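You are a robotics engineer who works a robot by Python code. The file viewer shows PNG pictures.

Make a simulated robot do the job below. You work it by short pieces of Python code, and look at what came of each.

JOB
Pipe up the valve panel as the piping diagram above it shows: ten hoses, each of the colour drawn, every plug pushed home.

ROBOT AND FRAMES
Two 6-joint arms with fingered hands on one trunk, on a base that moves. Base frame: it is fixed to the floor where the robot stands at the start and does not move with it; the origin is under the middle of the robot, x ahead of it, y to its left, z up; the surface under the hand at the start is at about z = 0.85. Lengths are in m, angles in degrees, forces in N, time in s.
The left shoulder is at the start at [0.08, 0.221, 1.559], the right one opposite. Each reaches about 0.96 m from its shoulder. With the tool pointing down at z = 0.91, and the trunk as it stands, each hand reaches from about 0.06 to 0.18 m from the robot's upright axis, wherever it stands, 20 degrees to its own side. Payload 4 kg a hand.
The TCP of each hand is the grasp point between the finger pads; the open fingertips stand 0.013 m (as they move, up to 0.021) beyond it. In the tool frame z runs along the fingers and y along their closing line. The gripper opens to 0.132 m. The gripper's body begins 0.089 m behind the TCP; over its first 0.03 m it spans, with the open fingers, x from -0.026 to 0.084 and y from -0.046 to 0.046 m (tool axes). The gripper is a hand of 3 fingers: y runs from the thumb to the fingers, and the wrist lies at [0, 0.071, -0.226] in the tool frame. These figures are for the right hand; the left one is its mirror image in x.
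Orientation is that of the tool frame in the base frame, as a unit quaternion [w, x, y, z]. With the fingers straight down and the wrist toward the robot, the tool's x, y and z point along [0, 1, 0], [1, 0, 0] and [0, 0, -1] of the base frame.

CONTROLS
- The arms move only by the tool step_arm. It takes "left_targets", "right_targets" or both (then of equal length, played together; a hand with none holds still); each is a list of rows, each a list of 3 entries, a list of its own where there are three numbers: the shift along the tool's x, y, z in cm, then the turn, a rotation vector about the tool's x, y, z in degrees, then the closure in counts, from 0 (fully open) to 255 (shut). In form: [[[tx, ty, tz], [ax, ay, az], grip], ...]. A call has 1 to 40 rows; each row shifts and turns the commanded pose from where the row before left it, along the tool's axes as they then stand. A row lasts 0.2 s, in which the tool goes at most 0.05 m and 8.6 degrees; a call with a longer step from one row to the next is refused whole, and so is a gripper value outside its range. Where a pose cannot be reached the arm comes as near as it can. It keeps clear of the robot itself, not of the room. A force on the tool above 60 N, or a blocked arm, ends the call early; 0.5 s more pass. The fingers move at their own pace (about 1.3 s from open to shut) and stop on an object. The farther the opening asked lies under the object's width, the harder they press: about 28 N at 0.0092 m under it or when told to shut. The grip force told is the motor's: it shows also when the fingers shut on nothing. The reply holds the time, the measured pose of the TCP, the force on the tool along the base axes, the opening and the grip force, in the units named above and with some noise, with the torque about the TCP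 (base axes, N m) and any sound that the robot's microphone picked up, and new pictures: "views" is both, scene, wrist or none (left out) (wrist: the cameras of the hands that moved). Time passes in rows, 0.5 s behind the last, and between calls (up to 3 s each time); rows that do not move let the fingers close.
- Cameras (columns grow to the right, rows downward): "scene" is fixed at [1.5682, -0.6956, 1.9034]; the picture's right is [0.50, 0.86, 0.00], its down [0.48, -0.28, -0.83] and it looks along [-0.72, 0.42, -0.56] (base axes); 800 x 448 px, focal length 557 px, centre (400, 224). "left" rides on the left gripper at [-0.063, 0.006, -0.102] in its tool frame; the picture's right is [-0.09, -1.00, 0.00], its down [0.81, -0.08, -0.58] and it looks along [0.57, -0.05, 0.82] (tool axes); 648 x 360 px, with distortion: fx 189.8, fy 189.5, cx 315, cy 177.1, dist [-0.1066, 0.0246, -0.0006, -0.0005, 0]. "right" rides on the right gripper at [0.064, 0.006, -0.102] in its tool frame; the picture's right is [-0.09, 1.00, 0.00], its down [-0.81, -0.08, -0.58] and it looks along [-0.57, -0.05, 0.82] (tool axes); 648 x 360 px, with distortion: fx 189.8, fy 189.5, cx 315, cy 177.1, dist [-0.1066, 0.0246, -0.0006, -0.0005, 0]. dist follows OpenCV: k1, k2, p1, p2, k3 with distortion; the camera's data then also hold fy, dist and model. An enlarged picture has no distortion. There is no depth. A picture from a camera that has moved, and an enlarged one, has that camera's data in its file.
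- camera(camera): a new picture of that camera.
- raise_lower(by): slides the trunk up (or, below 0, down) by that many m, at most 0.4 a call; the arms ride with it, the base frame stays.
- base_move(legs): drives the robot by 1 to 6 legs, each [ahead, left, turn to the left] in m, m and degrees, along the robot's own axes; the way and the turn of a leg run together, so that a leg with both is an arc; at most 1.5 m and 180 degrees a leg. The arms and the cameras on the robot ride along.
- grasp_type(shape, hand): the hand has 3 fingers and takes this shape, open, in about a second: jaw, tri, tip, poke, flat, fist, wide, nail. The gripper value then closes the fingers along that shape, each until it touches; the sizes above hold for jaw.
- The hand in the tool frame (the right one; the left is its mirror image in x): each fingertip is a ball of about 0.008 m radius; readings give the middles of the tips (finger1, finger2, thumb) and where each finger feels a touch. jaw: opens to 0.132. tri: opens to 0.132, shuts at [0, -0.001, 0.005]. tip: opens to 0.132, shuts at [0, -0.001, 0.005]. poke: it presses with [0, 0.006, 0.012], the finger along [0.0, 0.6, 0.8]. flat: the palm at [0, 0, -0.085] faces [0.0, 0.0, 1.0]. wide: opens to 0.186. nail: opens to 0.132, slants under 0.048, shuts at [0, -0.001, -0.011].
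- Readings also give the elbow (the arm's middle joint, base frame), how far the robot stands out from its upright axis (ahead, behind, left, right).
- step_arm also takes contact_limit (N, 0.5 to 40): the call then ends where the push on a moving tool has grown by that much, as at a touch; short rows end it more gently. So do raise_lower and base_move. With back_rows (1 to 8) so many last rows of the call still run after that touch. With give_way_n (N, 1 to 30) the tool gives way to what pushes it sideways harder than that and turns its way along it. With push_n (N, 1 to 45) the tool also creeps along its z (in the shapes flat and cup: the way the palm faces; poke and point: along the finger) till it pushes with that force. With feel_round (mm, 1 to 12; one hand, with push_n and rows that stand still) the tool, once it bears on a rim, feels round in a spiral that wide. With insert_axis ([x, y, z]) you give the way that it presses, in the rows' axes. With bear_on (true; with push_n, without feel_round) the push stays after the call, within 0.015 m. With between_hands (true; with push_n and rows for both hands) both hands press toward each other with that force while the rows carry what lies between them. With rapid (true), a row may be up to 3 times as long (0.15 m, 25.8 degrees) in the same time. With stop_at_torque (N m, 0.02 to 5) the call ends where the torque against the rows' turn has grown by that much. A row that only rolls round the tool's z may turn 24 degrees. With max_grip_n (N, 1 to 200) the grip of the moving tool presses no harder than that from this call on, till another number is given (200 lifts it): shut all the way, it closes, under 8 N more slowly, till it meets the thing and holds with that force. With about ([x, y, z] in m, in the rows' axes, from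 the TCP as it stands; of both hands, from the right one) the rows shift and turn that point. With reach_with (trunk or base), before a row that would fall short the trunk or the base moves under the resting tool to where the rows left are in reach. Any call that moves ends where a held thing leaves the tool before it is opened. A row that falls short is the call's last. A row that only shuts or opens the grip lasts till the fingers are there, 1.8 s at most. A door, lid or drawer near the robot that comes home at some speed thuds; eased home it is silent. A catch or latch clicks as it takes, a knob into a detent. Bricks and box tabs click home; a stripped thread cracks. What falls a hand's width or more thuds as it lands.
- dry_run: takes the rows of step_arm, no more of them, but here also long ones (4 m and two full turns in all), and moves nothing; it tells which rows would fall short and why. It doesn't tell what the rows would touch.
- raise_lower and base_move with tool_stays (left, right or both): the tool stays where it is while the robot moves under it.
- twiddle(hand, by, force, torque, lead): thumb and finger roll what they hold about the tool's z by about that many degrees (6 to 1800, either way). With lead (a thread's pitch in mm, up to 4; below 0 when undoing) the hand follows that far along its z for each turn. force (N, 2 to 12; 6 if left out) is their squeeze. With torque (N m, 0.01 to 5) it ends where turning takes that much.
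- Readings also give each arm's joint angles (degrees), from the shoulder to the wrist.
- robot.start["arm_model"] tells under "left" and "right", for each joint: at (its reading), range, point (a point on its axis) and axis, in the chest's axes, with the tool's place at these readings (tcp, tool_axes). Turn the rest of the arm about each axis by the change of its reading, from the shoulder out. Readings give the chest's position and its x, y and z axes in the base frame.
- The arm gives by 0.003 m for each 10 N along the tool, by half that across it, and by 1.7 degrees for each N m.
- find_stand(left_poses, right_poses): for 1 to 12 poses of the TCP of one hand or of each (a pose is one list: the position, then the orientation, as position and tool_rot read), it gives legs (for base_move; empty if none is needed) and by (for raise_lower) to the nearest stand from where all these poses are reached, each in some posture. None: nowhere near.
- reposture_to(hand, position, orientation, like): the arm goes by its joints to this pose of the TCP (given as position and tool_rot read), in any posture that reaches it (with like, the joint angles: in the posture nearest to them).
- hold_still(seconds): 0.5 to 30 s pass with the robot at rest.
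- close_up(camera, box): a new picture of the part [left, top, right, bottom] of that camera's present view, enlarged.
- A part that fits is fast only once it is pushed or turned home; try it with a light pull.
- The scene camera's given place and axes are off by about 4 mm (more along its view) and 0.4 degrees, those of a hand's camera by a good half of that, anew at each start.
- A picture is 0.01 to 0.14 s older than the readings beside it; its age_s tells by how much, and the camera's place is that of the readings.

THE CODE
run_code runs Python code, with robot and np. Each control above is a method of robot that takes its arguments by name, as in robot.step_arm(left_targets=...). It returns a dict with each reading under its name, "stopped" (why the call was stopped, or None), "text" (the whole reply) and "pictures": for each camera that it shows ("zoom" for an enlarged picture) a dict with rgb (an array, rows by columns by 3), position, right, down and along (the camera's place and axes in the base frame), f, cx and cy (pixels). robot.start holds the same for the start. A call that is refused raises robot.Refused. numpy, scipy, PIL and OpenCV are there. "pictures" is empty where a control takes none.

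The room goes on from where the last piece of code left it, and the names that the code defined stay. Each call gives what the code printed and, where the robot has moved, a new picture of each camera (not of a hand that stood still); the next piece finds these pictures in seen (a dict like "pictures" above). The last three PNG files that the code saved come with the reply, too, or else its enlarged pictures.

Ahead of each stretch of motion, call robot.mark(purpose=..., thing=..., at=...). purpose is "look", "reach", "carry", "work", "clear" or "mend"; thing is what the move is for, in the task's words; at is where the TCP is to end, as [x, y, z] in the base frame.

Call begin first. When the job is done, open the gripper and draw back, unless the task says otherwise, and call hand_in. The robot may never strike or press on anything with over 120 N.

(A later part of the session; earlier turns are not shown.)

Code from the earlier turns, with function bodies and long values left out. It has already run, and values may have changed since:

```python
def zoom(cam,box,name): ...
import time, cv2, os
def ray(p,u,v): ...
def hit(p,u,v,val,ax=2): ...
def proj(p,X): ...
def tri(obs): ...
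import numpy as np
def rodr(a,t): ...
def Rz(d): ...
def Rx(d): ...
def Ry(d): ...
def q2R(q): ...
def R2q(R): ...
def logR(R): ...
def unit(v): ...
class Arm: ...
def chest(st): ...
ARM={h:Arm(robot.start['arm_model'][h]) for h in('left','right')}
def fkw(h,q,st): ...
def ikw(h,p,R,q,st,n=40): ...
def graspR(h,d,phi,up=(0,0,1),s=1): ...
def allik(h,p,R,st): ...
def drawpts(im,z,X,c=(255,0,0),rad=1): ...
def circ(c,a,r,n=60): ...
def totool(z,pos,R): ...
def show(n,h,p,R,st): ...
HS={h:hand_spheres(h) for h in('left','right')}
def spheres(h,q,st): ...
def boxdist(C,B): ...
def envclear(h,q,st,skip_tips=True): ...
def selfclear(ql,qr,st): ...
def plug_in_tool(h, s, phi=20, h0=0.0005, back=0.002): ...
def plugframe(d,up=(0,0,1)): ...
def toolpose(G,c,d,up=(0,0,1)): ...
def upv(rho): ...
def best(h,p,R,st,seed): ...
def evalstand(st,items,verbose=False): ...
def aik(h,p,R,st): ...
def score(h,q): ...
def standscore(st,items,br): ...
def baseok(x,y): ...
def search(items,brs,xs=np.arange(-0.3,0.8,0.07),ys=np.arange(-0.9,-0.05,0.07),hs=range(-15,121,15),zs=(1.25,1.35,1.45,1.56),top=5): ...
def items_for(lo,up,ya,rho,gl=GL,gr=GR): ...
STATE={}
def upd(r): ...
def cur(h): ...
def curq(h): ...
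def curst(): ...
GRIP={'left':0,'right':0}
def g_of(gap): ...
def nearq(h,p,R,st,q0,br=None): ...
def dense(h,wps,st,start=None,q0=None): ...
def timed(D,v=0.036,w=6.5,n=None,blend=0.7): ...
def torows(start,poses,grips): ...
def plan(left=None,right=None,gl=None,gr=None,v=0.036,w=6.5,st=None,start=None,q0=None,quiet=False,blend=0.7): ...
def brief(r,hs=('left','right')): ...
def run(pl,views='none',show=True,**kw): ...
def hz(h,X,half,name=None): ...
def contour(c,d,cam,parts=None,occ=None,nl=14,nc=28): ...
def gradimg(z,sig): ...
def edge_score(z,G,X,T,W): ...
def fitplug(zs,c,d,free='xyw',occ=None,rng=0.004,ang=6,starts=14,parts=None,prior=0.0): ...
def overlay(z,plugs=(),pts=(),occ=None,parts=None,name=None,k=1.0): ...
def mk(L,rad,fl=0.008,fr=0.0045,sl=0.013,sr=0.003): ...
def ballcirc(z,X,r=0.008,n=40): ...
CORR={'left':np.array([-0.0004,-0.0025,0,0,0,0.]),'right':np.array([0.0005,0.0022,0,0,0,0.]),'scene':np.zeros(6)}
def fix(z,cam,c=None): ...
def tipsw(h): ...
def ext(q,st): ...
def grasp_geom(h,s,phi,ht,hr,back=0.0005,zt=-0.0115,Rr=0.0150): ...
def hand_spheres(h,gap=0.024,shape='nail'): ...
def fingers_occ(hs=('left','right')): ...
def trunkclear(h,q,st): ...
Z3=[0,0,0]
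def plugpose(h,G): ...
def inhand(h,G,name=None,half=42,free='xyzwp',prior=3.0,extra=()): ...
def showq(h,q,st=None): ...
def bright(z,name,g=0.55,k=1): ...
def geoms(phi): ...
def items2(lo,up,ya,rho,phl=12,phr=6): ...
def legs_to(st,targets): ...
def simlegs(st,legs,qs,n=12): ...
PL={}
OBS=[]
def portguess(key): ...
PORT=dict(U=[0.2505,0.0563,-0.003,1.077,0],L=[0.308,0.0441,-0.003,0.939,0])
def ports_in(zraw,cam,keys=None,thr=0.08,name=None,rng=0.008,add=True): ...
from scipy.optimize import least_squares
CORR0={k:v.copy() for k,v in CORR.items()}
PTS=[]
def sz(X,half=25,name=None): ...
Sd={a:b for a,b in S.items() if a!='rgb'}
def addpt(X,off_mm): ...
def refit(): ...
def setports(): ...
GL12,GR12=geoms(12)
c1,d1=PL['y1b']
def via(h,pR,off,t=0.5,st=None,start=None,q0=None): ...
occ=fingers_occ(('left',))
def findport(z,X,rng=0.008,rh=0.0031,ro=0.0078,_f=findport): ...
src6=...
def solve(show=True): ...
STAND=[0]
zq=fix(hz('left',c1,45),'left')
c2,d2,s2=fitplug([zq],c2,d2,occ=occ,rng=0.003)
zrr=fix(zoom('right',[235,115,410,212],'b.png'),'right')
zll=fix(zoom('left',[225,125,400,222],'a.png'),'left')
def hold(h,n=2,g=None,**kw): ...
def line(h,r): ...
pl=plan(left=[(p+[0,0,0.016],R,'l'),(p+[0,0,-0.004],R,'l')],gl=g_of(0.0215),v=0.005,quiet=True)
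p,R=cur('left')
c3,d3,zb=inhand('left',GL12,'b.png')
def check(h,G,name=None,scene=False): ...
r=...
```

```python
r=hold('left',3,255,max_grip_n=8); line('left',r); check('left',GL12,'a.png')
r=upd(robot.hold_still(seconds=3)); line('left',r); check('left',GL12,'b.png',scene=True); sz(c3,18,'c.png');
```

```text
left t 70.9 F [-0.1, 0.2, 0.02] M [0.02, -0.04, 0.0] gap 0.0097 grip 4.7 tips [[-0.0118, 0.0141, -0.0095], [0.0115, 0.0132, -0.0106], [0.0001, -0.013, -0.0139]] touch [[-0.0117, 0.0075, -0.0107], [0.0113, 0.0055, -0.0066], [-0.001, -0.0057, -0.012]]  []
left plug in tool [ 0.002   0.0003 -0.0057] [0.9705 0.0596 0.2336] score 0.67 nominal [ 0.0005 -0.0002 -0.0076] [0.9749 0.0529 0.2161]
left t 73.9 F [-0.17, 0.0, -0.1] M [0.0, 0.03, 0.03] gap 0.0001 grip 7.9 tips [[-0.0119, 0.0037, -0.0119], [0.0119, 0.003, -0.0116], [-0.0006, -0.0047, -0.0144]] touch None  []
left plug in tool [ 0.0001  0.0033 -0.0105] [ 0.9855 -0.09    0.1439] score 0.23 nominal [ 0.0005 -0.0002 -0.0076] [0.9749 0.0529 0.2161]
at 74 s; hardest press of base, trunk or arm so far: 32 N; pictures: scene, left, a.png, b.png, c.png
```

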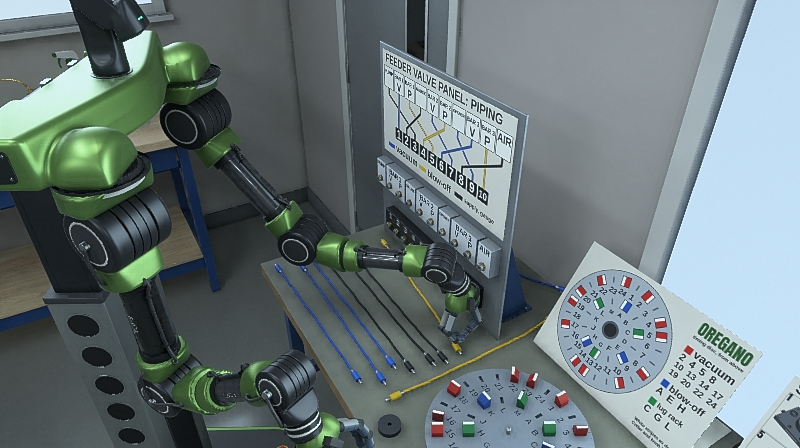

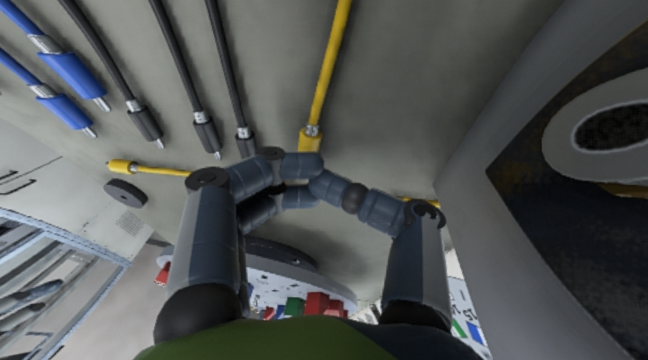

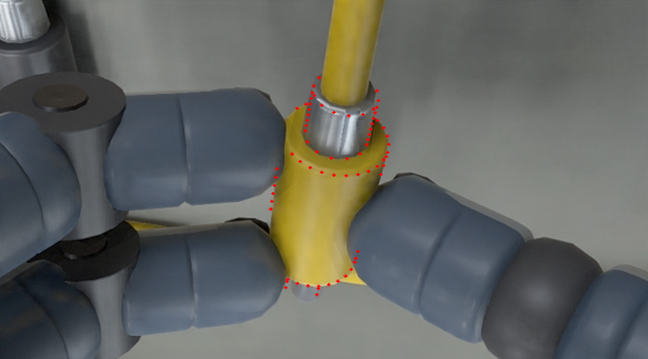

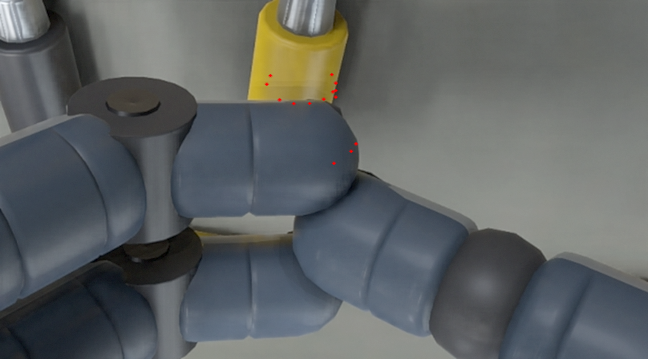

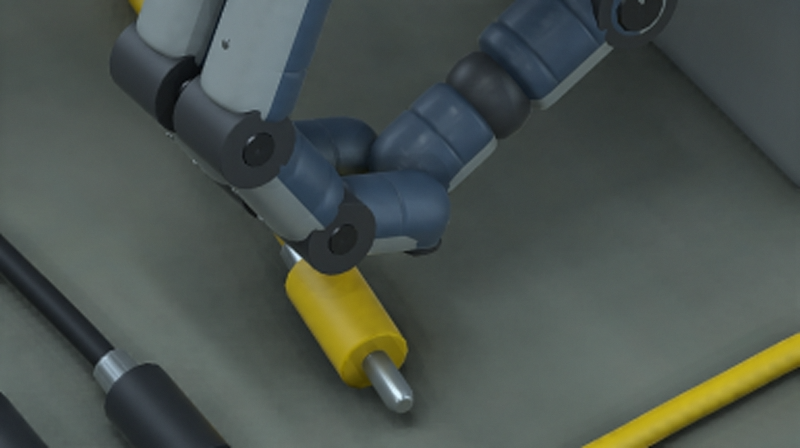

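```python
def geom2(h,phi,back=0.005,ht=0.001,hr=0.001):
    """rear finger on the ferrule when back is large"""
    sg=-1 if h=='right' else 1; side=-sg; Rb=0.0138; Rf=0.0108 if back>0.004 else Rb
    hf=hr+0.024*np.sin(np.radians(phi)); lt,lr,lf=np.sqrt(Rb**2-ht**2),np.sqrt(Rf**2-hr**2),np.sqrt(Rb**2-hf**2)
    al=np.sqrt(0.024**2-(hf-hr)**2-(lr-lf)**2)/2
    Fr=np.array([-al,side*lr,hr]);Ff=np.array([al,side*lf,hf]); x=unit(Ff-Fr); M=(Fr+Ff)/2
    T=np.array([0,-side*lt,ht]); T[0]=M[0]-((T[1]-M[1])*x[1]+(T[2]-M[2])*x[2])/x[0]
    x=x*sg; y=unit(M-T); z=np.cross(x,y); L=np.linalg.norm(M-T); R=np.stack([x,y,z],1)@Rx(-np.degrees(0.001/L))
    return R,(M+T)/2-R@np.array([0,-0.0003,-0.0117])-np.array([back+(M[0]+T[0])/2-M[0],0,0])
st=curst()
for phi in(4,6,8,10):
    G=geom2('left',phi); out=[]
    for rho in(20,30,40,50,60,70,80,100):
        p,R=toolpose(G,portguess('L9')-[0,0.0128,0],(0,1,0),upv(rho)); q=aik('left',p,R,st)[0]; e=envclear('left',q,st); out.append((rho,round(e[0]*1e3),e[1],e[2]))
    print(phi,out)
print(G)
zs=fix(sz(c2,20),'scene'); zq=fix(hz('left',c2,45),'left')
c4,d4,s4=fitplug([zs,zq],hit(zs,345,318,0.8575) if False else c2+[0,-0.008,0],d2,occ=fingers_occ(('left',)),rng=0.008,ang=10); print(c4,d4,s4)
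overlay(zs,[(c4,d4)],name='a.png'); overlay(zq,[(c4,d4)],name='b.png');
```

```text
4 [(20, -14, 24, 'U7'), (30, -13, 24, 'U7'), (40, -9, 25, 'U6'), (50, -9, 25, 'U6'), (60, -11, 29, 'U5'), (70, -6, 23, 'manif'), (80, -10, 23, 'L6'), (100, -10, 24, 'L6')]
6 [(20, -9, 24, 'U7'), (30, -8, 24, 'U7'), (40, -4, 25, 'U6'), (50, -3, 25, 'U6'), (60, -4, 29, 'U5'), (70, -2, 23, 'manif'), (80, -13, 23, 'L6'), (100, -4, 24, 'L6')]
8 [(20, -5, 24, 'U7'), (30, -3, 24, 'U7'), (40, 1, 25, 'U6'), (50, 3, 25, 'U6'), (60, 3, 29, 'U5'), (70, 2, 23, 'manif'), (80, -14, 23, 'L6'), (100, 1, 24, 'L6')]
10 [(20, -1, 23, 'U7'), (30, 3, 24, 'U7'), (40, 6, 25, 'U6'), (50, 8, 15, 'L8'), (60, 7, 21, 'L7'), (70, 5, 23, 'L6'), (80, -10, 23, 'L6'), (100, 7, 24, 'L6')]
(array([[ 0.9811, -0.1067,  0.1613],
       [-0.0851, -0.9872, -0.1352],
       [ 0.1736,  0.119 , -0.9776]]), array([-0.0031, -0.0009, -0.0094]))
[ 0.7826 -0.0689  0.8575] [ 0.9868 -0.1621  0.    ] 0.670081929219806
at 74 s; hardest press of base, trunk or arm so far: 32 N; pictures: a.png, b.png
```

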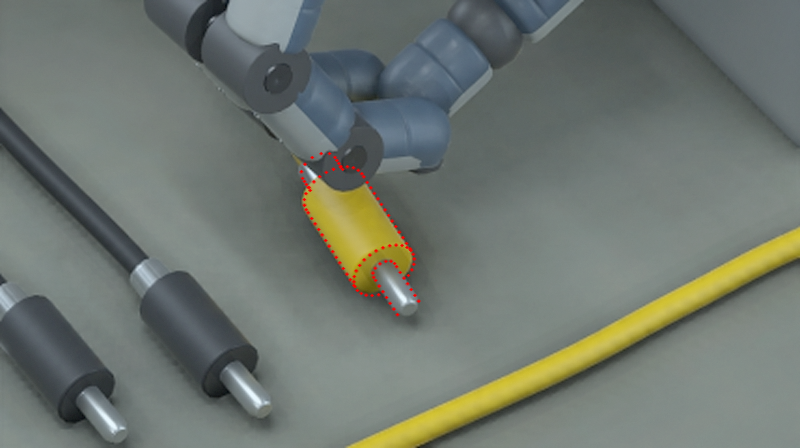

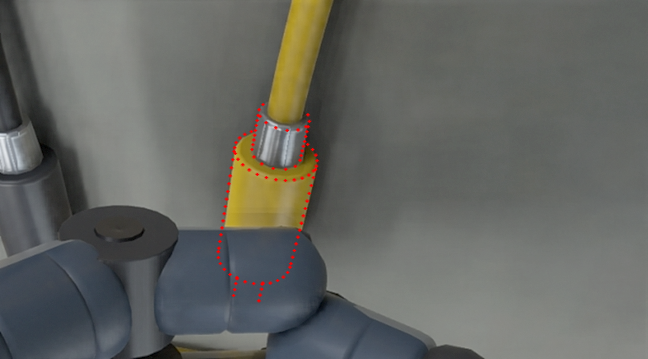

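```python
GLb=geom2('left',9,0.0065); print(GLb)
def pinch(h,G,c,d,grip=3.5,open_=0.0215,first=True):
    p,R=toolpose(G,c,d)
    pl=plan(**{h:[(p+[0,0,0.016],R,'l'),(p+[0,0,-0.003],R,'l')]},**{'g'+h[0]:g_of(open_)},v=0.005,quiet=True)
    assert pl['rep'][h]['margin'][0]>1,pl['rep']
    r=run(pl,contact_limit=2.0,show=False); line(h,r); print(tipsw(h)[:,2])
    r=hold(h,4,g_of(0.018),push_n=5); print(tipsw(h)[:,2],r[h+'_contact_force'])
    r=hold(h,1,255,push_n=5,max_grip_n=grip); line(h,r); print(tipsw(h)[:,2])
    return r
robot.mark(purpose='mend',thing='far plug of the yellow hose',at=toolpose(GLb,c4,d4)[0].tolist())
p,R=toolpose(GLb,c4,d4)
r=run(plan(left=[(p+[0,0,0.022],R,'l')],gl=g_of(0.0215),v=0.008,quiet=True),show=False)
zq=fix(hz('left',c4,45),'left'); c5,d5,s5=fitplug([zq],c4,d4,occ=fingers_occ(('left',)),rng=0.002); print(c5,d5,s5)
r=pinch('left',GLb,c5,d5)
check('left',GLb,'a.png')
robot.mark(purpose='carry',thing='yellow hose plug to port 10',at=[0.709,-0.02,0.935])
p,R=cur('left'); r=run(plan(left=[(p+[0,-0.002,0.03],R,'l')],v=0.008,quiet=True),show=False); line('left',r)
c3,d3,zb=check('left',GLb,'b.png',scene=True); sz(c3,18,'c.png');
```

```text
(array([[ 0.9834, -0.1098,  0.1444],
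       [-0.0917, -0.9878, -0.1261],
       [ 0.1564,  0.1108, -0.9815]]), array([-0.0048, -0.0008, -0.0095]))
[ 0.7802 -0.069   0.8575] [ 0.9895 -0.1446  0.    ] 0.7747102778730164
left t 77.6 F [0.7, -1.5, 1.3] M [0.01, -0.03, 0.02] gap 0.0205 grip 0.1 tips [[-0.0126, 0.0182, -0.0113], [0.0121, 0.0182, -0.01], [-0.0007, -0.0207, -0.0128]] touch [None, None, [-0.0048, -0.0182, -0.0015]] stopped in row 8 (left hand): the force on the tool changed by as much []
[0.8625 0.865  0.8615]
[0.8612 0.8648 0.8616] [-2.0, 0.4, 5.6]
left t 79.7 F [-0.7, 0.8, 4.5] M [0.0, 0.02, 0.0] gap 0.0104 grip 3.8 tips [[-0.0123, 0.0131, -0.0108], [0.0116, 0.0124, -0.0114], [0.0006, -0.0126, -0.0135]] touch [[-0.0088, 0.0065, -0.011], [0.0103, 0.0057, -0.0081], [-0.0018, -0.0077, -0.0065]]  []
[0.86   0.8642 0.8619]
left plug in tool [ 0.0067 -0.0022 -0.0062] [ 0.9846 -0.1064  0.1386] score 0.71 nominal [ 0.0062 -0.0003 -0.0087] [ 0.9834 -0.1098  0.1444]
left t 81.3 F [-0.5, 0.4, -0.6] M [-0.02, -0.03, 0.0] gap 0.0085 grip 3.3 tips [[-0.0114, 0.0118, -0.0097], [0.0116, 0.0124, -0.0114], [-0.0002, -0.0128, -0.0119]] touch [[-0.0065, 0.007, -0.0049], [0.0081, 0.006, -0.0046], [0.0009, -0.006, -0.0101]]  []
left plug in tool [ 0.0059 -0.0008 -0.0031] [ 0.9889 -0.1271  0.0771] score 0.67 nominal [ 0.0062 -0.0003 -0.0087] [ 0.9834 -0.1098  0.1444]
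at 81 s; hardest press of base, trunk or arm so far: 32 N; pictures: scene, left, a.png, b.png, c.png
```

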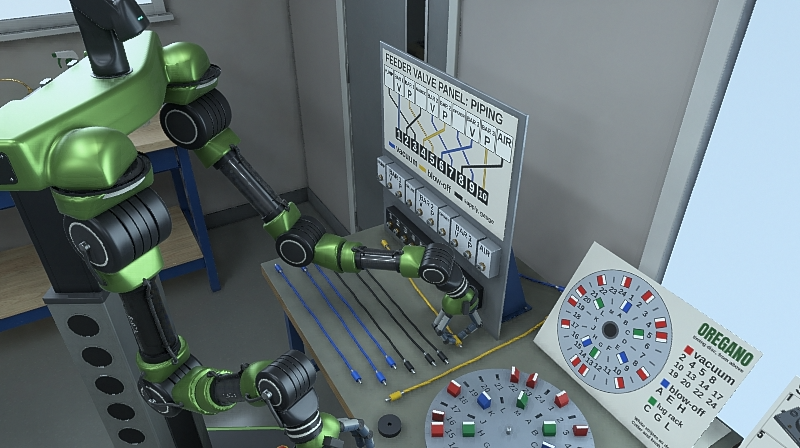

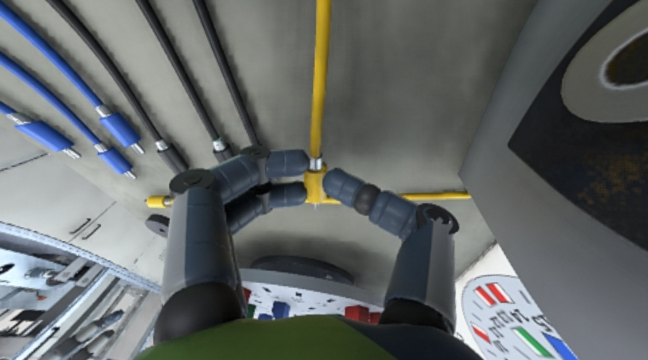

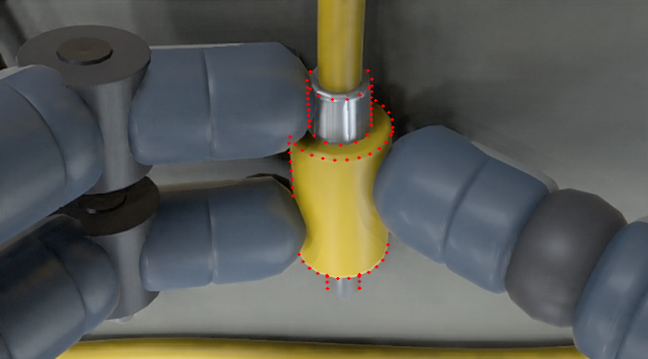

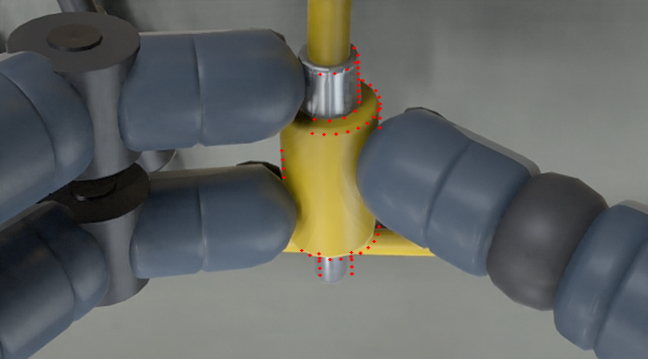

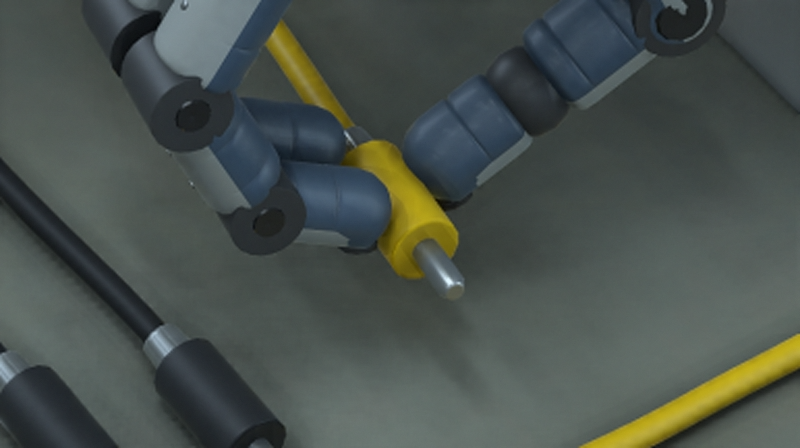

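```python
def Gfrom(ct,dt):
    F=plugframe(dt,(0,0,-1))     # plug frame in tool axes
    return F.T,-F.T@np.array(ct)
GA=Gfrom([0.0059,-0.0008,-0.0031],[0.9889,-0.1271,0.0771])
def pitched(G,c,az,el):
    a,e=np.radians([az,el]); d=np.array([np.cos(a)*np.cos(e),np.sin(a)*np.cos(e),np.sin(e)]); up=np.array([-np.cos(a)*np.sin(e),-np.sin(a)*np.sin(e),np.cos(e)])
    return (*toolpose(G,c,d,up),'l')
print(plugpose('left',GA)[:2])
W=[pitched(GA,(0.785,-0.135,0.98),-15,30),pitched(GA,(0.745,-0.175,1.15),-22,58),pitched(GA,(0.68,-0.17,1.31),-25,76),pitched(GA,(0.665,-0.175,1.39),-22,86),pitched(GA,(0.68,-0.21,1.425),-20,90)]
pl=plan(left=W,v=0.025,w=5,blend=2); print([q.round().tolist() for q in pl['QQ']['left']][::4])
HS['right']=hand_spheres('right',0.03,'jaw')
def airG(h,s,phi,back=0.001,deep=0.001):
    sg=(1 if h=='right' else -1)*s; ph=np.radians(phi); dt=np.array([sg*np.cos(ph),0,np.sin(ph)])
    return Gfrom(np.array([0,-0.0003,0.0045-deep])+back*dt,dt)
GB=airG('right',-1,15)
for az in(90,110,130,150):
    a=np.radians(az); p,R=toolpose(GB,(0.675,-0.21,0.925),(0,0,-1),(-np.cos(a),-np.sin(a),0)); q=aik('right',p,R,curst())[0]; print(az,q.round(),envclear('right',q,curst()),selfclear(pl['q']['left'],q,curst()))
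for rho in(-70,-50,-30,0,30):
    p,R=toolpose(GB,portguess('L9')-[0,0.0128,0],(0,1,0),upv(rho)); q=aik('right',p,R,curst()); print('R',rho,q and (q[0].round(),envclear('right',q[0],curst())))
for rho in(20,35,50):
    p,R=toolpose(GA,portguess('U8')-[0,0.0128,0],(0,1,0),upv(rho)); q=aik('left',p,R,curst()); print('L',rho,q and (q[0].round(),envclear('left',q[0],curst())))
```

```text
(array([ 0.7815, -0.0709,  0.8818]), array([ 0.9908, -0.1203,  0.0627]))
left 27 rows {'margin': (9.0, 26, 'J2'), 'env': (0.022, 0, 24, 'U9'), 'trunk': 0.148, 'jump': 7} end [   4.   25.  138.   47.  -70. -105.]
arm-arm (0.278, 4)
[[-18.0, 31.0, 67.0, -12.0, -65.0, -142.0], [-16.0, 20.0, 91.0, 2.0, -64.0, -145.0], [-12.0, 14.0, 107.0, 19.0, -64.0, -146.0], [-5.0, 13.0, 117.0, 35.0, -67.0, -144.0], [1.0, 16.0, 123.0, 48.0, -71.0, -137.0], [7.0, 21.0, 128.0, 56.0, -73.0, -126.0], [6.0, 25.0, 135.0, 52.0, -70.0, -110.0]]
90 [-18. -14. 104.  76. -53.  18.] (np.float64(0.06038354028015586), 2, 'table') 0.1920969495592155
110 [ -8.  -6.  96.  78. -83.  11.] (np.float64(0.06043728272029187), 2, 'table') 0.21430462474753487
130 [  -4.    6.   83.   78. -106.    5.] (np.float64(0.06045529577960335), 2, 'table') 0.23242122032904877
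150 [  -4.   20.   64.   72. -123.   -5.] (np.float64(0.03886732589400403), 28, 'wheel') 0.24699763255958002
R -70 []
R -50 (array([-17.,  49.,  38.,  11., -78., -93.]), (np.float64(0.01368673603128512), 0, 'L9'))
R -30 (array([-23.,  45.,  51., -10., -84., -87.]), (np.float64(0.004134404766031077), 23, 'U9'))
R 0 (array([-34.,  45.,  50., -41., -86., -80.]), (np.float64(0.0017933510750732864), 23, 'U8'))
R 30 []
L 20 (array([ -12.,   44.,   79.,  -26., -127.,  -68.]), (np.float64(0.008180381714088334), 16, 'U7'))
L 35 (array([  -7.,   37.,   89.,  -10., -122.,  -63.]), (np.float64(0.0033288356140766927), 17, 'U7'))
L 50 (array([  -3.,   31.,   95.,    4., -114.,  -58.]), (np.float64(0.0033502708308697383), 17, 'U7'))
at 81 s; hardest press of base, trunk or arm so far: 32 N; pictures: none, as the robot has not moved
```

```python
robot.mark(purpose='carry',thing='yellow hose, lifted clear of the manifold',at=W[-1][0].tolist())
pl=plan(left=W[:2],v=0.022,w=5,blend=2,quiet=True); r=run(pl,show=False); line('left',r)
check('left',GA,'a.png'); zoom('scene',[330,170,530,350],'b.png');
```

```text
left t 84.9 F [0.4, -0.4, -0.6] M [0.02, -0.03, 0.02] gap 0.008 grip 3.3 tips [[-0.0114, 0.0118, -0.0097], [0.0116, 0.0124, -0.0114], [-0.0005, -0.0136, -0.0131]] touch [[-0.0075, 0.0076, -0.0046], [0.0083, 0.0059, -0.0057], [-0.0003, -0.0059, -0.0098]]  []
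left plug in tool [ 0.0076 -0.0002 -0.0019] [ 0.9927 -0.092   0.0776] score 0.73 nominal [ 0.0059 -0.0008 -0.0031] [ 0.9889 -0.1271  0.0771]
at 85 s; hardest press of base, trunk or arm so far: 32 N; pictures: scene, left, a.png, b.png
```

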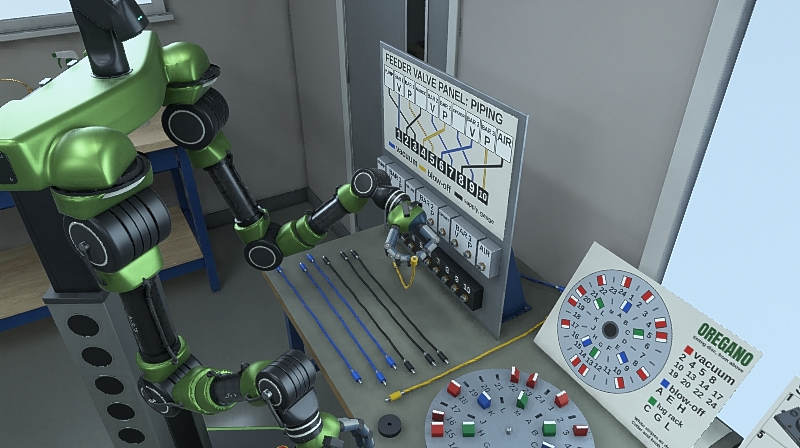

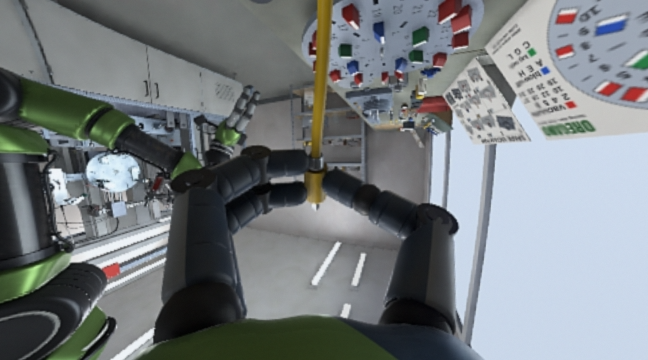

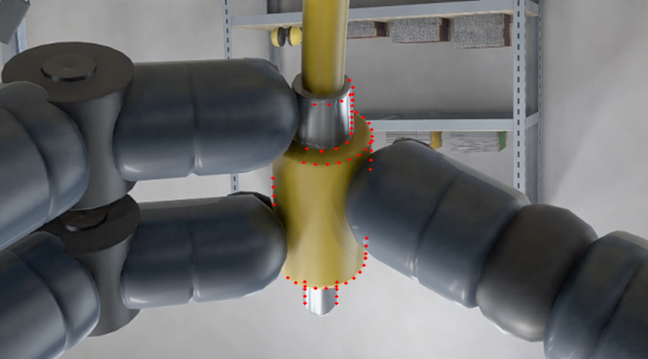

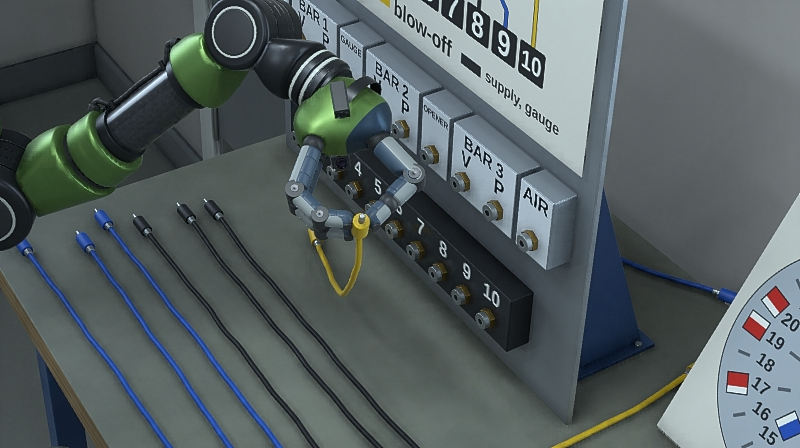

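```python
a=np.radians(115); pB,RB=toolpose(GB,(0.675,-0.21,0.93),(0,0,-1),(-np.cos(a),-np.sin(a),0))
pre=(pB-0.075*np.array([np.cos(a),np.sin(a),0])+[0,0,0.005],RB,'j')
pl=plan(left=W[2:],right=[via('right',pre,(0,-0.03,0.04)),pre],gr=g_of(0.04),v=0.022,w=6,blend=2)
print(np.array([t[0] for t in pl['poses']['right']])[::4])
assert min(pl['rep'][h]['env'][0] for h in ARM)>0.03 and pl['sc'][0]>0.05
robot.mark(purpose='reach',thing='hanging plug of the yellow hose',at=pB.tolist())
r=run(pl); line('left',r)
zoom('scene',[300,130,560,370],'b.png');
```

```text
left 25 rows {'margin': (9.5, 24, 'J2'), 'env': (0.113, 0, 26, 'U7'), 'trunk': 0.151, 'jump': 2} end [   3.   25.  138.   47.  -70. -105.]
right 25 rows {'margin': (7.8, 10, 'J4'), 'env': (0.07, 24, 2, 'table'), 'trunk': 0.037, 'jump': 5} end [  4. -10. 101.  79. -99.   9.]
arm-arm (0.238, 24)
[[ 0.9996 -0.4437  0.9815]
 [ 0.9465 -0.3902  0.9835]
 [ 0.8895 -0.3517  0.9923]
 [ 0.8363 -0.3231  0.9929]
 [ 0.788  -0.2968  0.9744]
 [ 0.742  -0.2838  0.9531]
 [ 0.7084 -0.2809  0.9369]]
left [0.6825, -0.2135, 1.4173] F [0.3, 0.0, -0.2] M [0.01, -0.02, -0.01] gap 0.0083 grip 3.0 q [3.4, 24.7, 0.0, 139.0, 47.2, -70.2, -105.1]
right [0.7081, -0.2821, 0.9337] F [-1.1, 0.7, -0.4] M [0.03, 0.01, 0.02] gap 0.0392 grip 0.1 q [4.3, -10.6, 0.0, 102.2, 78.5, -99.4, 9.4]
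t 90.4 stopped None st [ 0.458 -0.677 60.869  1.398] ['left_touch: [[-0.0068, 0.0072, -0.0059], [0.008, 0.0054, -0.0046], [0.0002, -0.0058, -0.0098]]', 'hardest press of base, trunk or arm so far: 32 N']
left t 90.4 F [0.3, 0.0, -0.2] M [0.01, -0.02, -0.01] gap 0.0083 grip 3.0 tips [[-0.012, 0.012, -0.0104], [0.0116, 0.0124, -0.0114], [-0.0002, -0.0117, -0.0133]] touch [[-0.0068, 0.0072, -0.0059], [0.008, 0.0054, -0.0046], [0.0002, -0.0058, -0.0098]]  []
at 91 s; hardest press of base, trunk or arm so far: 32 N; pictures: scene, right, left, b.png
```

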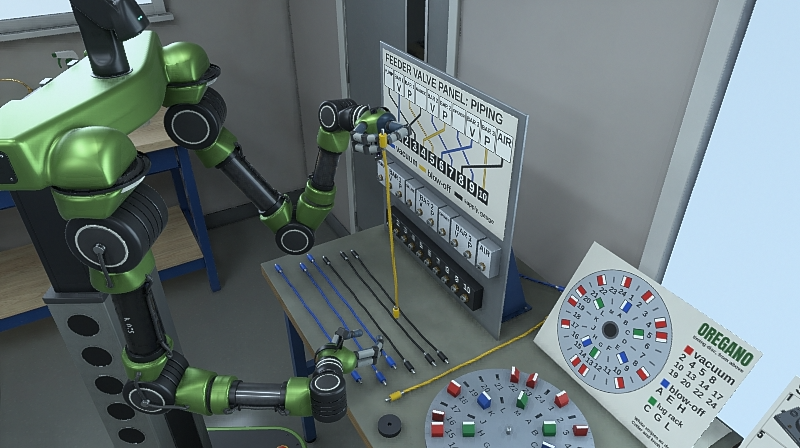

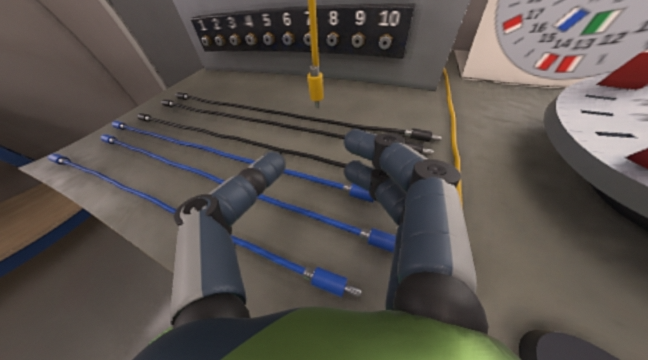

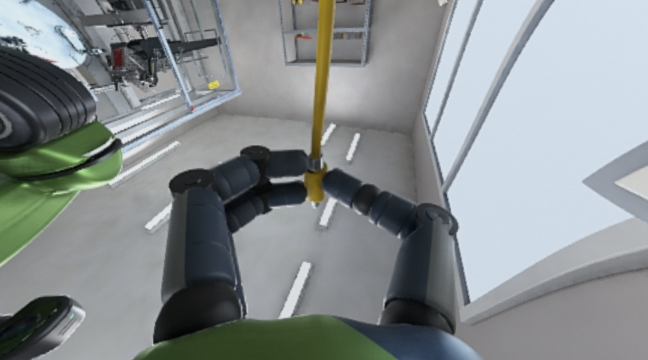

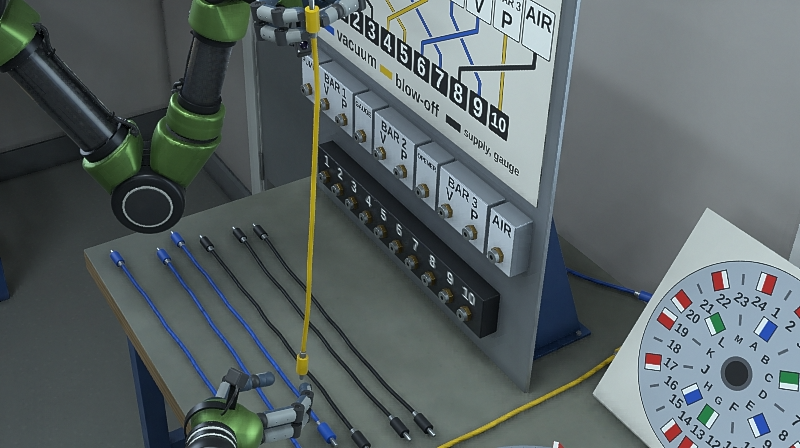

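```python
cB=np.array([0.678,-0.213,0.925])
def locate_hang(h,cB,dB=(0,0,-1),names=('a.png','b.png'),rng=0.012):
    zs=fix(sz(cB,22),'scene'); zq=fix(hz(h,cB,40),h); occ=fingers_occ((h,))
    c_,d_,s_=fitplug([zs,zq],cB,dB,'xyzwp',occ=occ,rng=rng,ang=6,starts=24); print('plug',c_,d_,round(s_,2))
    if names: overlay(zs,[(c_,d_)],name=names[0]); overlay(zq,[(c_,d_)],occ=occ,name=names[1])
    return c_,d_
P=fix(robot.camera(camera='right')['pictures']['right'],'right'); print(tri([(fix(Sd,'scene'),396.5,313),(P,316,86)]))
cB=tri([(fix(Sd,'scene'),396.5,313),(P,316,86)])[0]
cB,dB=locate_hang('right',cB,rng=0.005)
upd(robot.hold_still(seconds=0.7)); cB,dB=locate_hang('right',cB,dB,rng=0.005)
zraw=zoom('right',[190,0,410,70],'c.png'); ports_in(zraw,'right',['L%d'%i for i in range(10) if i!=6],name='c.png',rng=0.01); solve()
```

```text
(array([ 0.6633, -0.1753,  0.9311]), [0.0006288033666339763, 0.000628803366634049])
plug [ 0.6597 -0.1739  0.9312] [ 0.149  -0.0599 -0.987 ] 0.24
plug [ 0.6631 -0.1785  0.9256] [ 0.0322 -0.1378 -0.9899] 0.26
{'L0': ([-3.0, 3.8], 0.22), 'L1': ([-2.9, 4.1], 0.22), 'L2': ([-2.9, 4.4], 0.24), 'L3': ([-2.8, 5.0], 0.28), 'L4': ([-2.8, 5.4], 0.28), 'L5': ([-3.0, 5.7], 0.27), 'L7': ([-3.7, 6.4], 0.28), 'L8': ([-4.5, 7.1], 0.29), 'L9': ([-5.3, 8.1], 0.29)}
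U [ 0.259   0.056  -0.005   1.0743 -0.0001] L [ 0.3129  0.044  -0.0049  0.9342 -0.0001] sd mm [0.78 0.82 0.77 0.75 0.69 0.77] rms 0.25 cost 24.8
{'left': ([-0.6, -2.1, -3.1], [0.1, 0.22, 0.04]), 'right': ([-0.1, 1.9, -1.5], [0.14, 0.39, 0.01]), 'scene': ([2.3, 0.9, 1.5], [-0.17, 0.08, 0.28])} stands []
at 101 s; hardest press of base, trunk or arm so far: 32 N; pictures: scene, a.png, b.png, c.png
```

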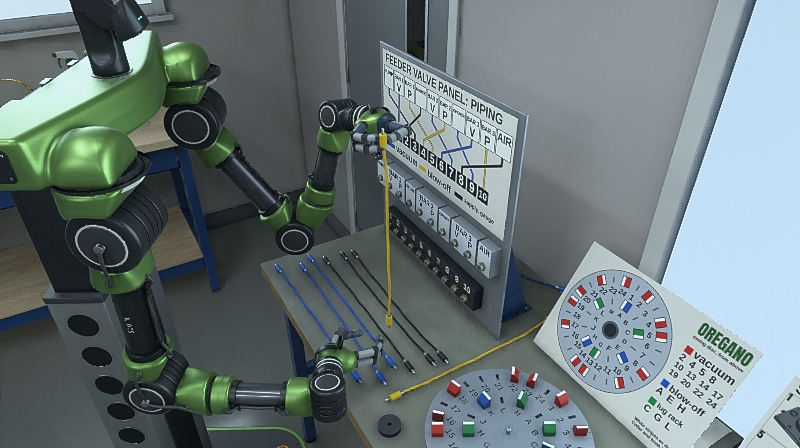

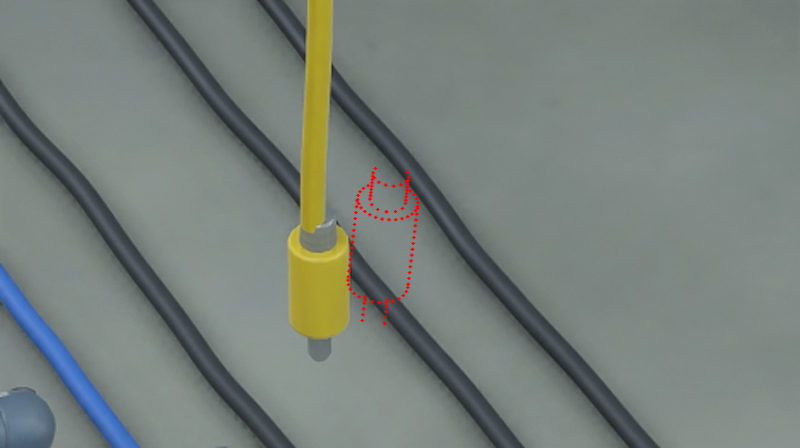

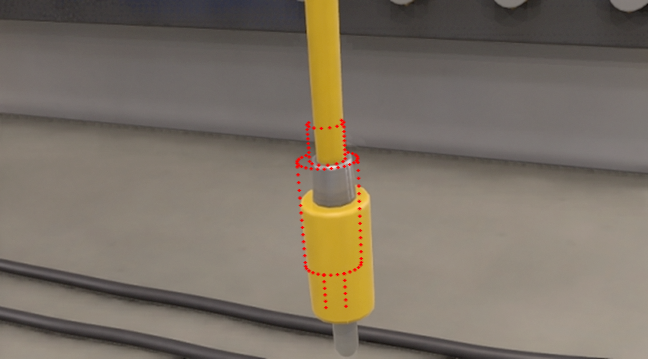

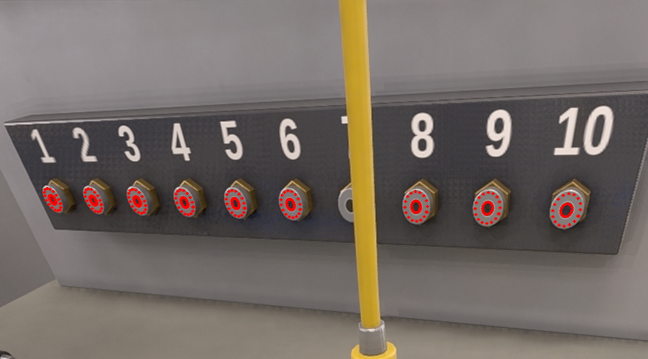

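```python
def yellowmask(im):
    im=im.astype(float); return (im[...,0]>1.6*im[...,2]+10)&(im[...,1]>1.4*im[...,2])&(im[...,0]>im[...,1]*0.95)
def track():
    out=[]
    for cam,box,k in(('right',(250,50,390,135),7),('scene',(370,295,420,345),5)):
        P=robot.camera(camera=cam)['pictures'][cam]; m=yellowmask(P['rgb'][box[1]:box[3],box[0]:box[2]]).astype(np.uint8)
        m=cv2.morphologyEx(m,cv2.MORPH_OPEN,np.ones((k,k),np.uint8)); ys,xs=np.nonzero(m)
        out.append((round(xs.mean()+box[0],1),round(ys.mean()+box[1],1)) if len(xs) else None)
    return out
for k in range(8):
    print(track(),upd(robot.hold_still(seconds=0.5))['clock'])
```

```text
[(np.float64(316.0), np.float64(89.1)), (np.float64(389.0), np.float64(320.0))] 101.4
[(np.float64(315.1), np.float64(89.4)), (np.float64(388.5), np.float64(320.0))] 101.9
[(np.float64(315.1), np.float64(89.6)), (np.float64(388.5), np.float64(320.0))] 102.4
[(np.float64(315.1), np.float64(89.7)), (np.float64(388.5), np.float64(320.0))] 102.9
[(np.float64(315.1), np.float64(89.6)), (np.float64(388.5), np.float64(320.0))] 103.4
[(np.float64(315.1), np.float64(89.7)), (np.float64(388.5), np.float64(320.0))] 104.0
[(np.float64(315.1), np.float64(89.4)), (np.float64(388.5), np.float64(320.0))] 104.5
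[(np.float64(315.1), np.float64(89.4)), (np.float64(388.5), np.float64(320.0))] 105.0
at 105 s; hardest press of base, trunk or arm so far: 32 N; pictures: scene
```

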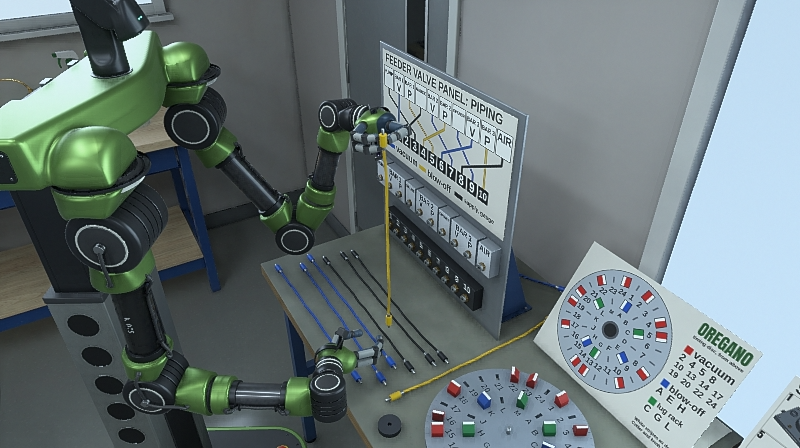

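```python
P=fix(robot.camera(camera='right')['pictures']['right'],'right'); cB=tri([(fix(Sd,'scene'),388.5,320),(P,315.1,89.5)])[0]; print(cB)
cB,dB=locate_hang('right',cB,rng=0.004)
def airG(h,s,phi,back=0.0075,deep=0.0,zt=0.0045):
    sg=(1 if h=='right' else -1)*s; ph=np.radians(phi); yaw=-0.115 if back>0.004 else 0
    dt=unit([sg*np.cos(ph),yaw,np.sin(ph)])
    return Gfrom(np.array([0,0.0008 if back>0.004 else -0.0003,zt-deep])+back*dt,dt)
GB=airG('right',-1,15)
a=np.radians(112); upB=(-np.cos(a),-np.sin(a),0); pB,RB=toolpose(GB,cB,dB,upB); print(pB)
pl=plan(right=[(pB-RB[:,2]*0.03,RB,'l')],gr=g_of(0.032),v=0.02)
```

```text
[ 0.6828 -0.2111  0.9446]
plug [ 0.6776 -0.2057  0.9322] [ 0.0068 -0.0121 -0.9999] 0.83
[ 0.6784 -0.21    0.9408]
right 5 rows {'margin': (16.4, 0, 'J4'), 'env': (0.069, 0, 2, 'table'), 'trunk': 0.037, 'jump': 3} end [ -4.  -7. 103.  74. -91.  11.]
arm-arm (0.218, 4)
at 105 s; hardest press of base, trunk or arm so far: 32 N; pictures: a.png, b.png
```

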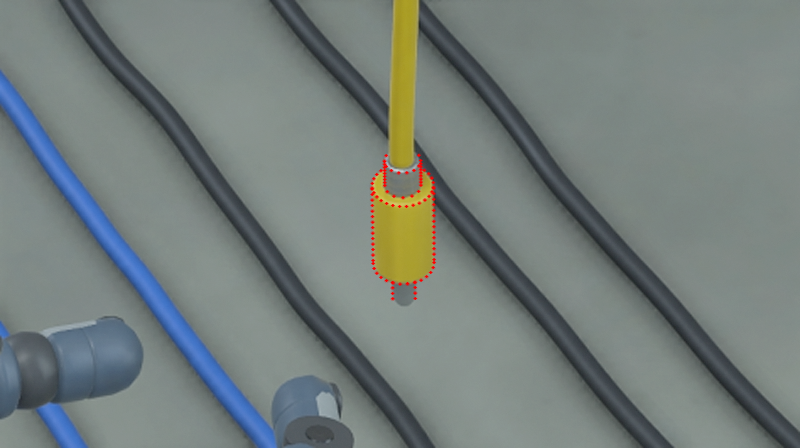

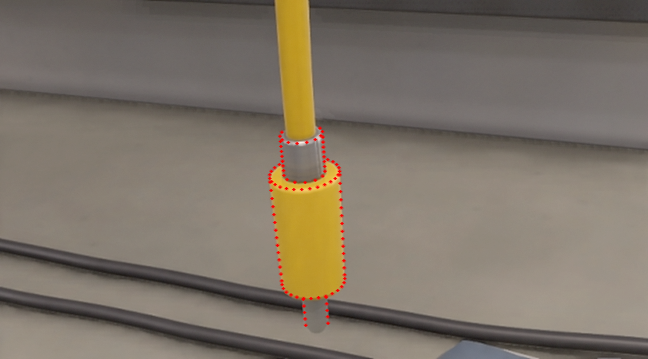

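```python
zq0=fix(hz('right',cB,40),'right')
pl=plan(right=[(pB-RB[:,2]*0.03,RB,'l'),(pB,RB,'l')],gr=g_of(0.032),v=0.015,quiet=True); r=run(pl)
zs=fix(sz(cB,20),'scene'); zq=fix(hz('right',cB,42),'right'); occ=fingers_occ(('right',))
for zz_ in([zq],[zq,zq0],[zq,zq0,zs]):
    c_,d_,s_=fitplug(zz_,cB,dB,'xyzwp',occ=None,rng=0.003,ang=2,prior=1); p,R=cur('right'); print(c_,d_,round(s_,2),R.T@(c_-p),R.T@d_)
print(-GB[0].T@GB[1],STATE['right_fingertips'])
overlay(zs,[(c_,d_)],[ballcirc(zs,t,n=20) for t in tipsw('right')],name='a.png'); overlay(zq,[(c_,d_)],[ballcirc(zq,t,n=20) for t in tipsw('right')],name='b.png');
```

```text
right [0.6781, -0.2104, 0.9426] F [-0.4, 0.4, 0.1] M [0.0, 0.01, -0.01] gap 0.0306 grip 0.0 q [-7.1, -4.7, 0.0, 99.2, 73.5, -87.1, 10.2]
t 106.9 stopped None st [ 0.458 -0.676 60.869  1.398] ['left_touch: [[-0.0061, 0.0068, -0.0052], [0.0067, 0.0056, -0.0038], [-0.0005, -0.0055, -0.0096]]', 'hardest press of base, trunk or arm so far: 32 N']
[ 0.6738 -0.2024  0.9322] [-0.002  -0.0085 -1.    ] 0.81 [-0.0074 -0.0019  0.0115] [-0.9581 -0.1237  0.2584]
[ 0.6772 -0.2053  0.9318] [ 0.02   -0.033  -0.9993] 0.51 [-0.0091 -0.0001  0.0078] [-0.9669 -0.1136  0.2284]
[ 0.6743 -0.2036  0.9337] [-0.0045  0.0002 -1.    ] 0.55 [-0.0063 -0.0017  0.0098] [-0.9558 -0.1225  0.2672]
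[-0.0072 -0.0001  0.0064] [[0.0114, 0.0234, 0.0053], [-0.012, 0.0228, 0.0054], [0.0004, -0.025, 0.0041]]
at 107 s; hardest press of base, trunk or arm so far: 32 N; pictures: scene, right, a.png, b.png
```

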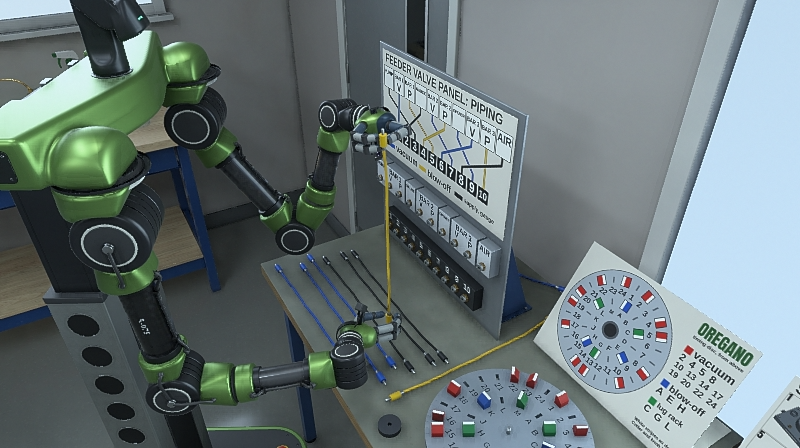

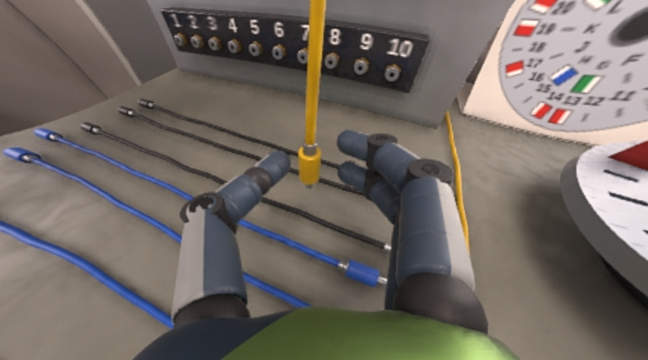

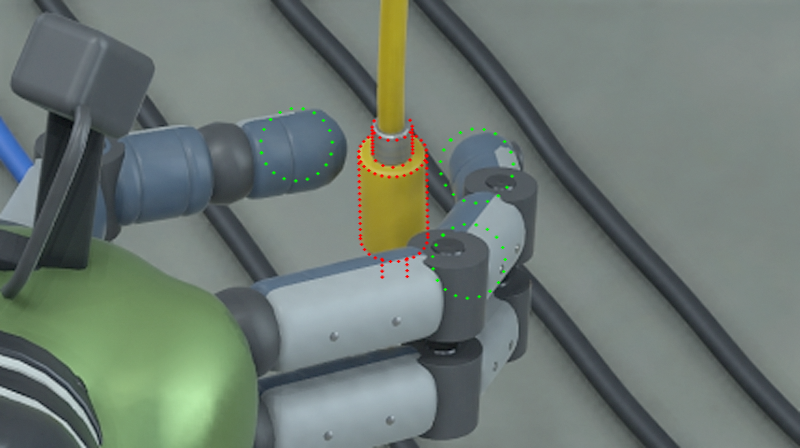

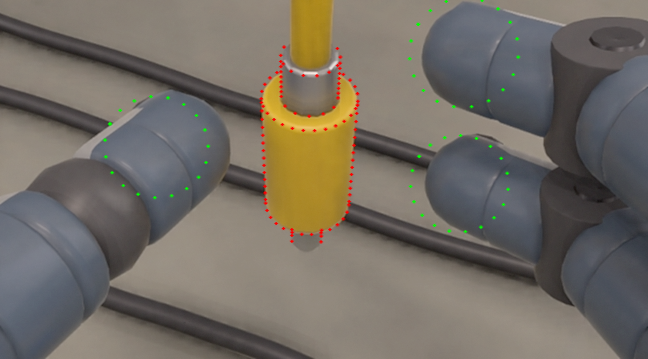

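```python
def _orth(B): u,_,vt=np.linalg.svd(B); return u@vt
MOUNT={}
for h,sg in(('right',1),('left',-1)):
    B=_orth(np.array([[-0.0922,sg*0.9957,0],[-sg*0.8146,-0.0754,-0.5752],[-sg*0.5727,-0.0530,0.8180]]).T); MOUNT[h]=(np.array([sg*0.0635,0.006,-0.102]),B)
def toolcam(z,h):
    t=dict(z); t['position']=MOUNT[h][0]; t['right'],t['down'],t['along']=MOUNT[h][1].T; return fix(t,h)
def pose_from(z,h):
    B=_orth(np.stack([z['right'],z['down'],z['along']],1)); R=B@MOUNT[h][1].T; return np.array(z['position'])-R@MOUNT[h][0],R
def tipzoom(h): return robot.close_up(camera=h,box=[240,130,390,213])['pictures']['zoom']
for k in range(3):
    r=upd(robot.hold_still(seconds=0.5))
    for h in('right','left'):
        z=tipzoom(h); p,R=pose_from(z,h); p2,R2=cur(h); print(h,p,(p2-p)*1e3,np.degrees(logR(R.T@R2)).round(2))
zraw=tipzoom('right'); zt=toolcam(zraw,'right'); tips=np.array(STATE['right_fingertips']); print(tips)
c_,d_,s_=fitplug([zt],[-0.007,-0.001,0.009],[-0.958,-0.12,0.26],'xyzwp',rng=0.003,ang=2,prior=1); print(c_,d_,s_)
overlay(zt,[(c_,d_)],[ballcirc(zt,t,n=24) for t in tips],name='b.png');
```

```text
right [ 0.6795 -0.2093  0.9425] [-1.4272 -0.8691  0.2934] [ 0.04 -0.03 -0.13]
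left [ 0.6828 -0.2114  1.4177] [-0.6009 -1.65   -0.1197] [-0.08  0.2   0.  ]
right [ 0.6795 -0.2093  0.9424] [-1.4292 -0.9651  0.2975] [ 0.05 -0.02 -0.14]
left [ 0.6828 -0.2114  1.4177] [-0.4971 -1.7455 -0.1223] [-0.08  0.2  -0.  ]
right [ 0.6795 -0.2093  0.9424] [-1.4293 -0.9641  0.2985] [ 0.05 -0.02 -0.14]
left [ 0.6828 -0.2113  1.4177] [-0.4973 -1.751  -0.1248] [-0.08  0.2   0.  ]
[[ 0.0114  0.0234  0.0053]
 [-0.012   0.0228  0.0054]
 [ 0.0004 -0.025   0.0041]]
[-0.0081 -0.0014  0.0089] [-0.9603 -0.1173  0.2531] 0.8520043010071238
at 109 s; hardest press of base, trunk or arm so far: 32 N; pictures: scene, b.png
```

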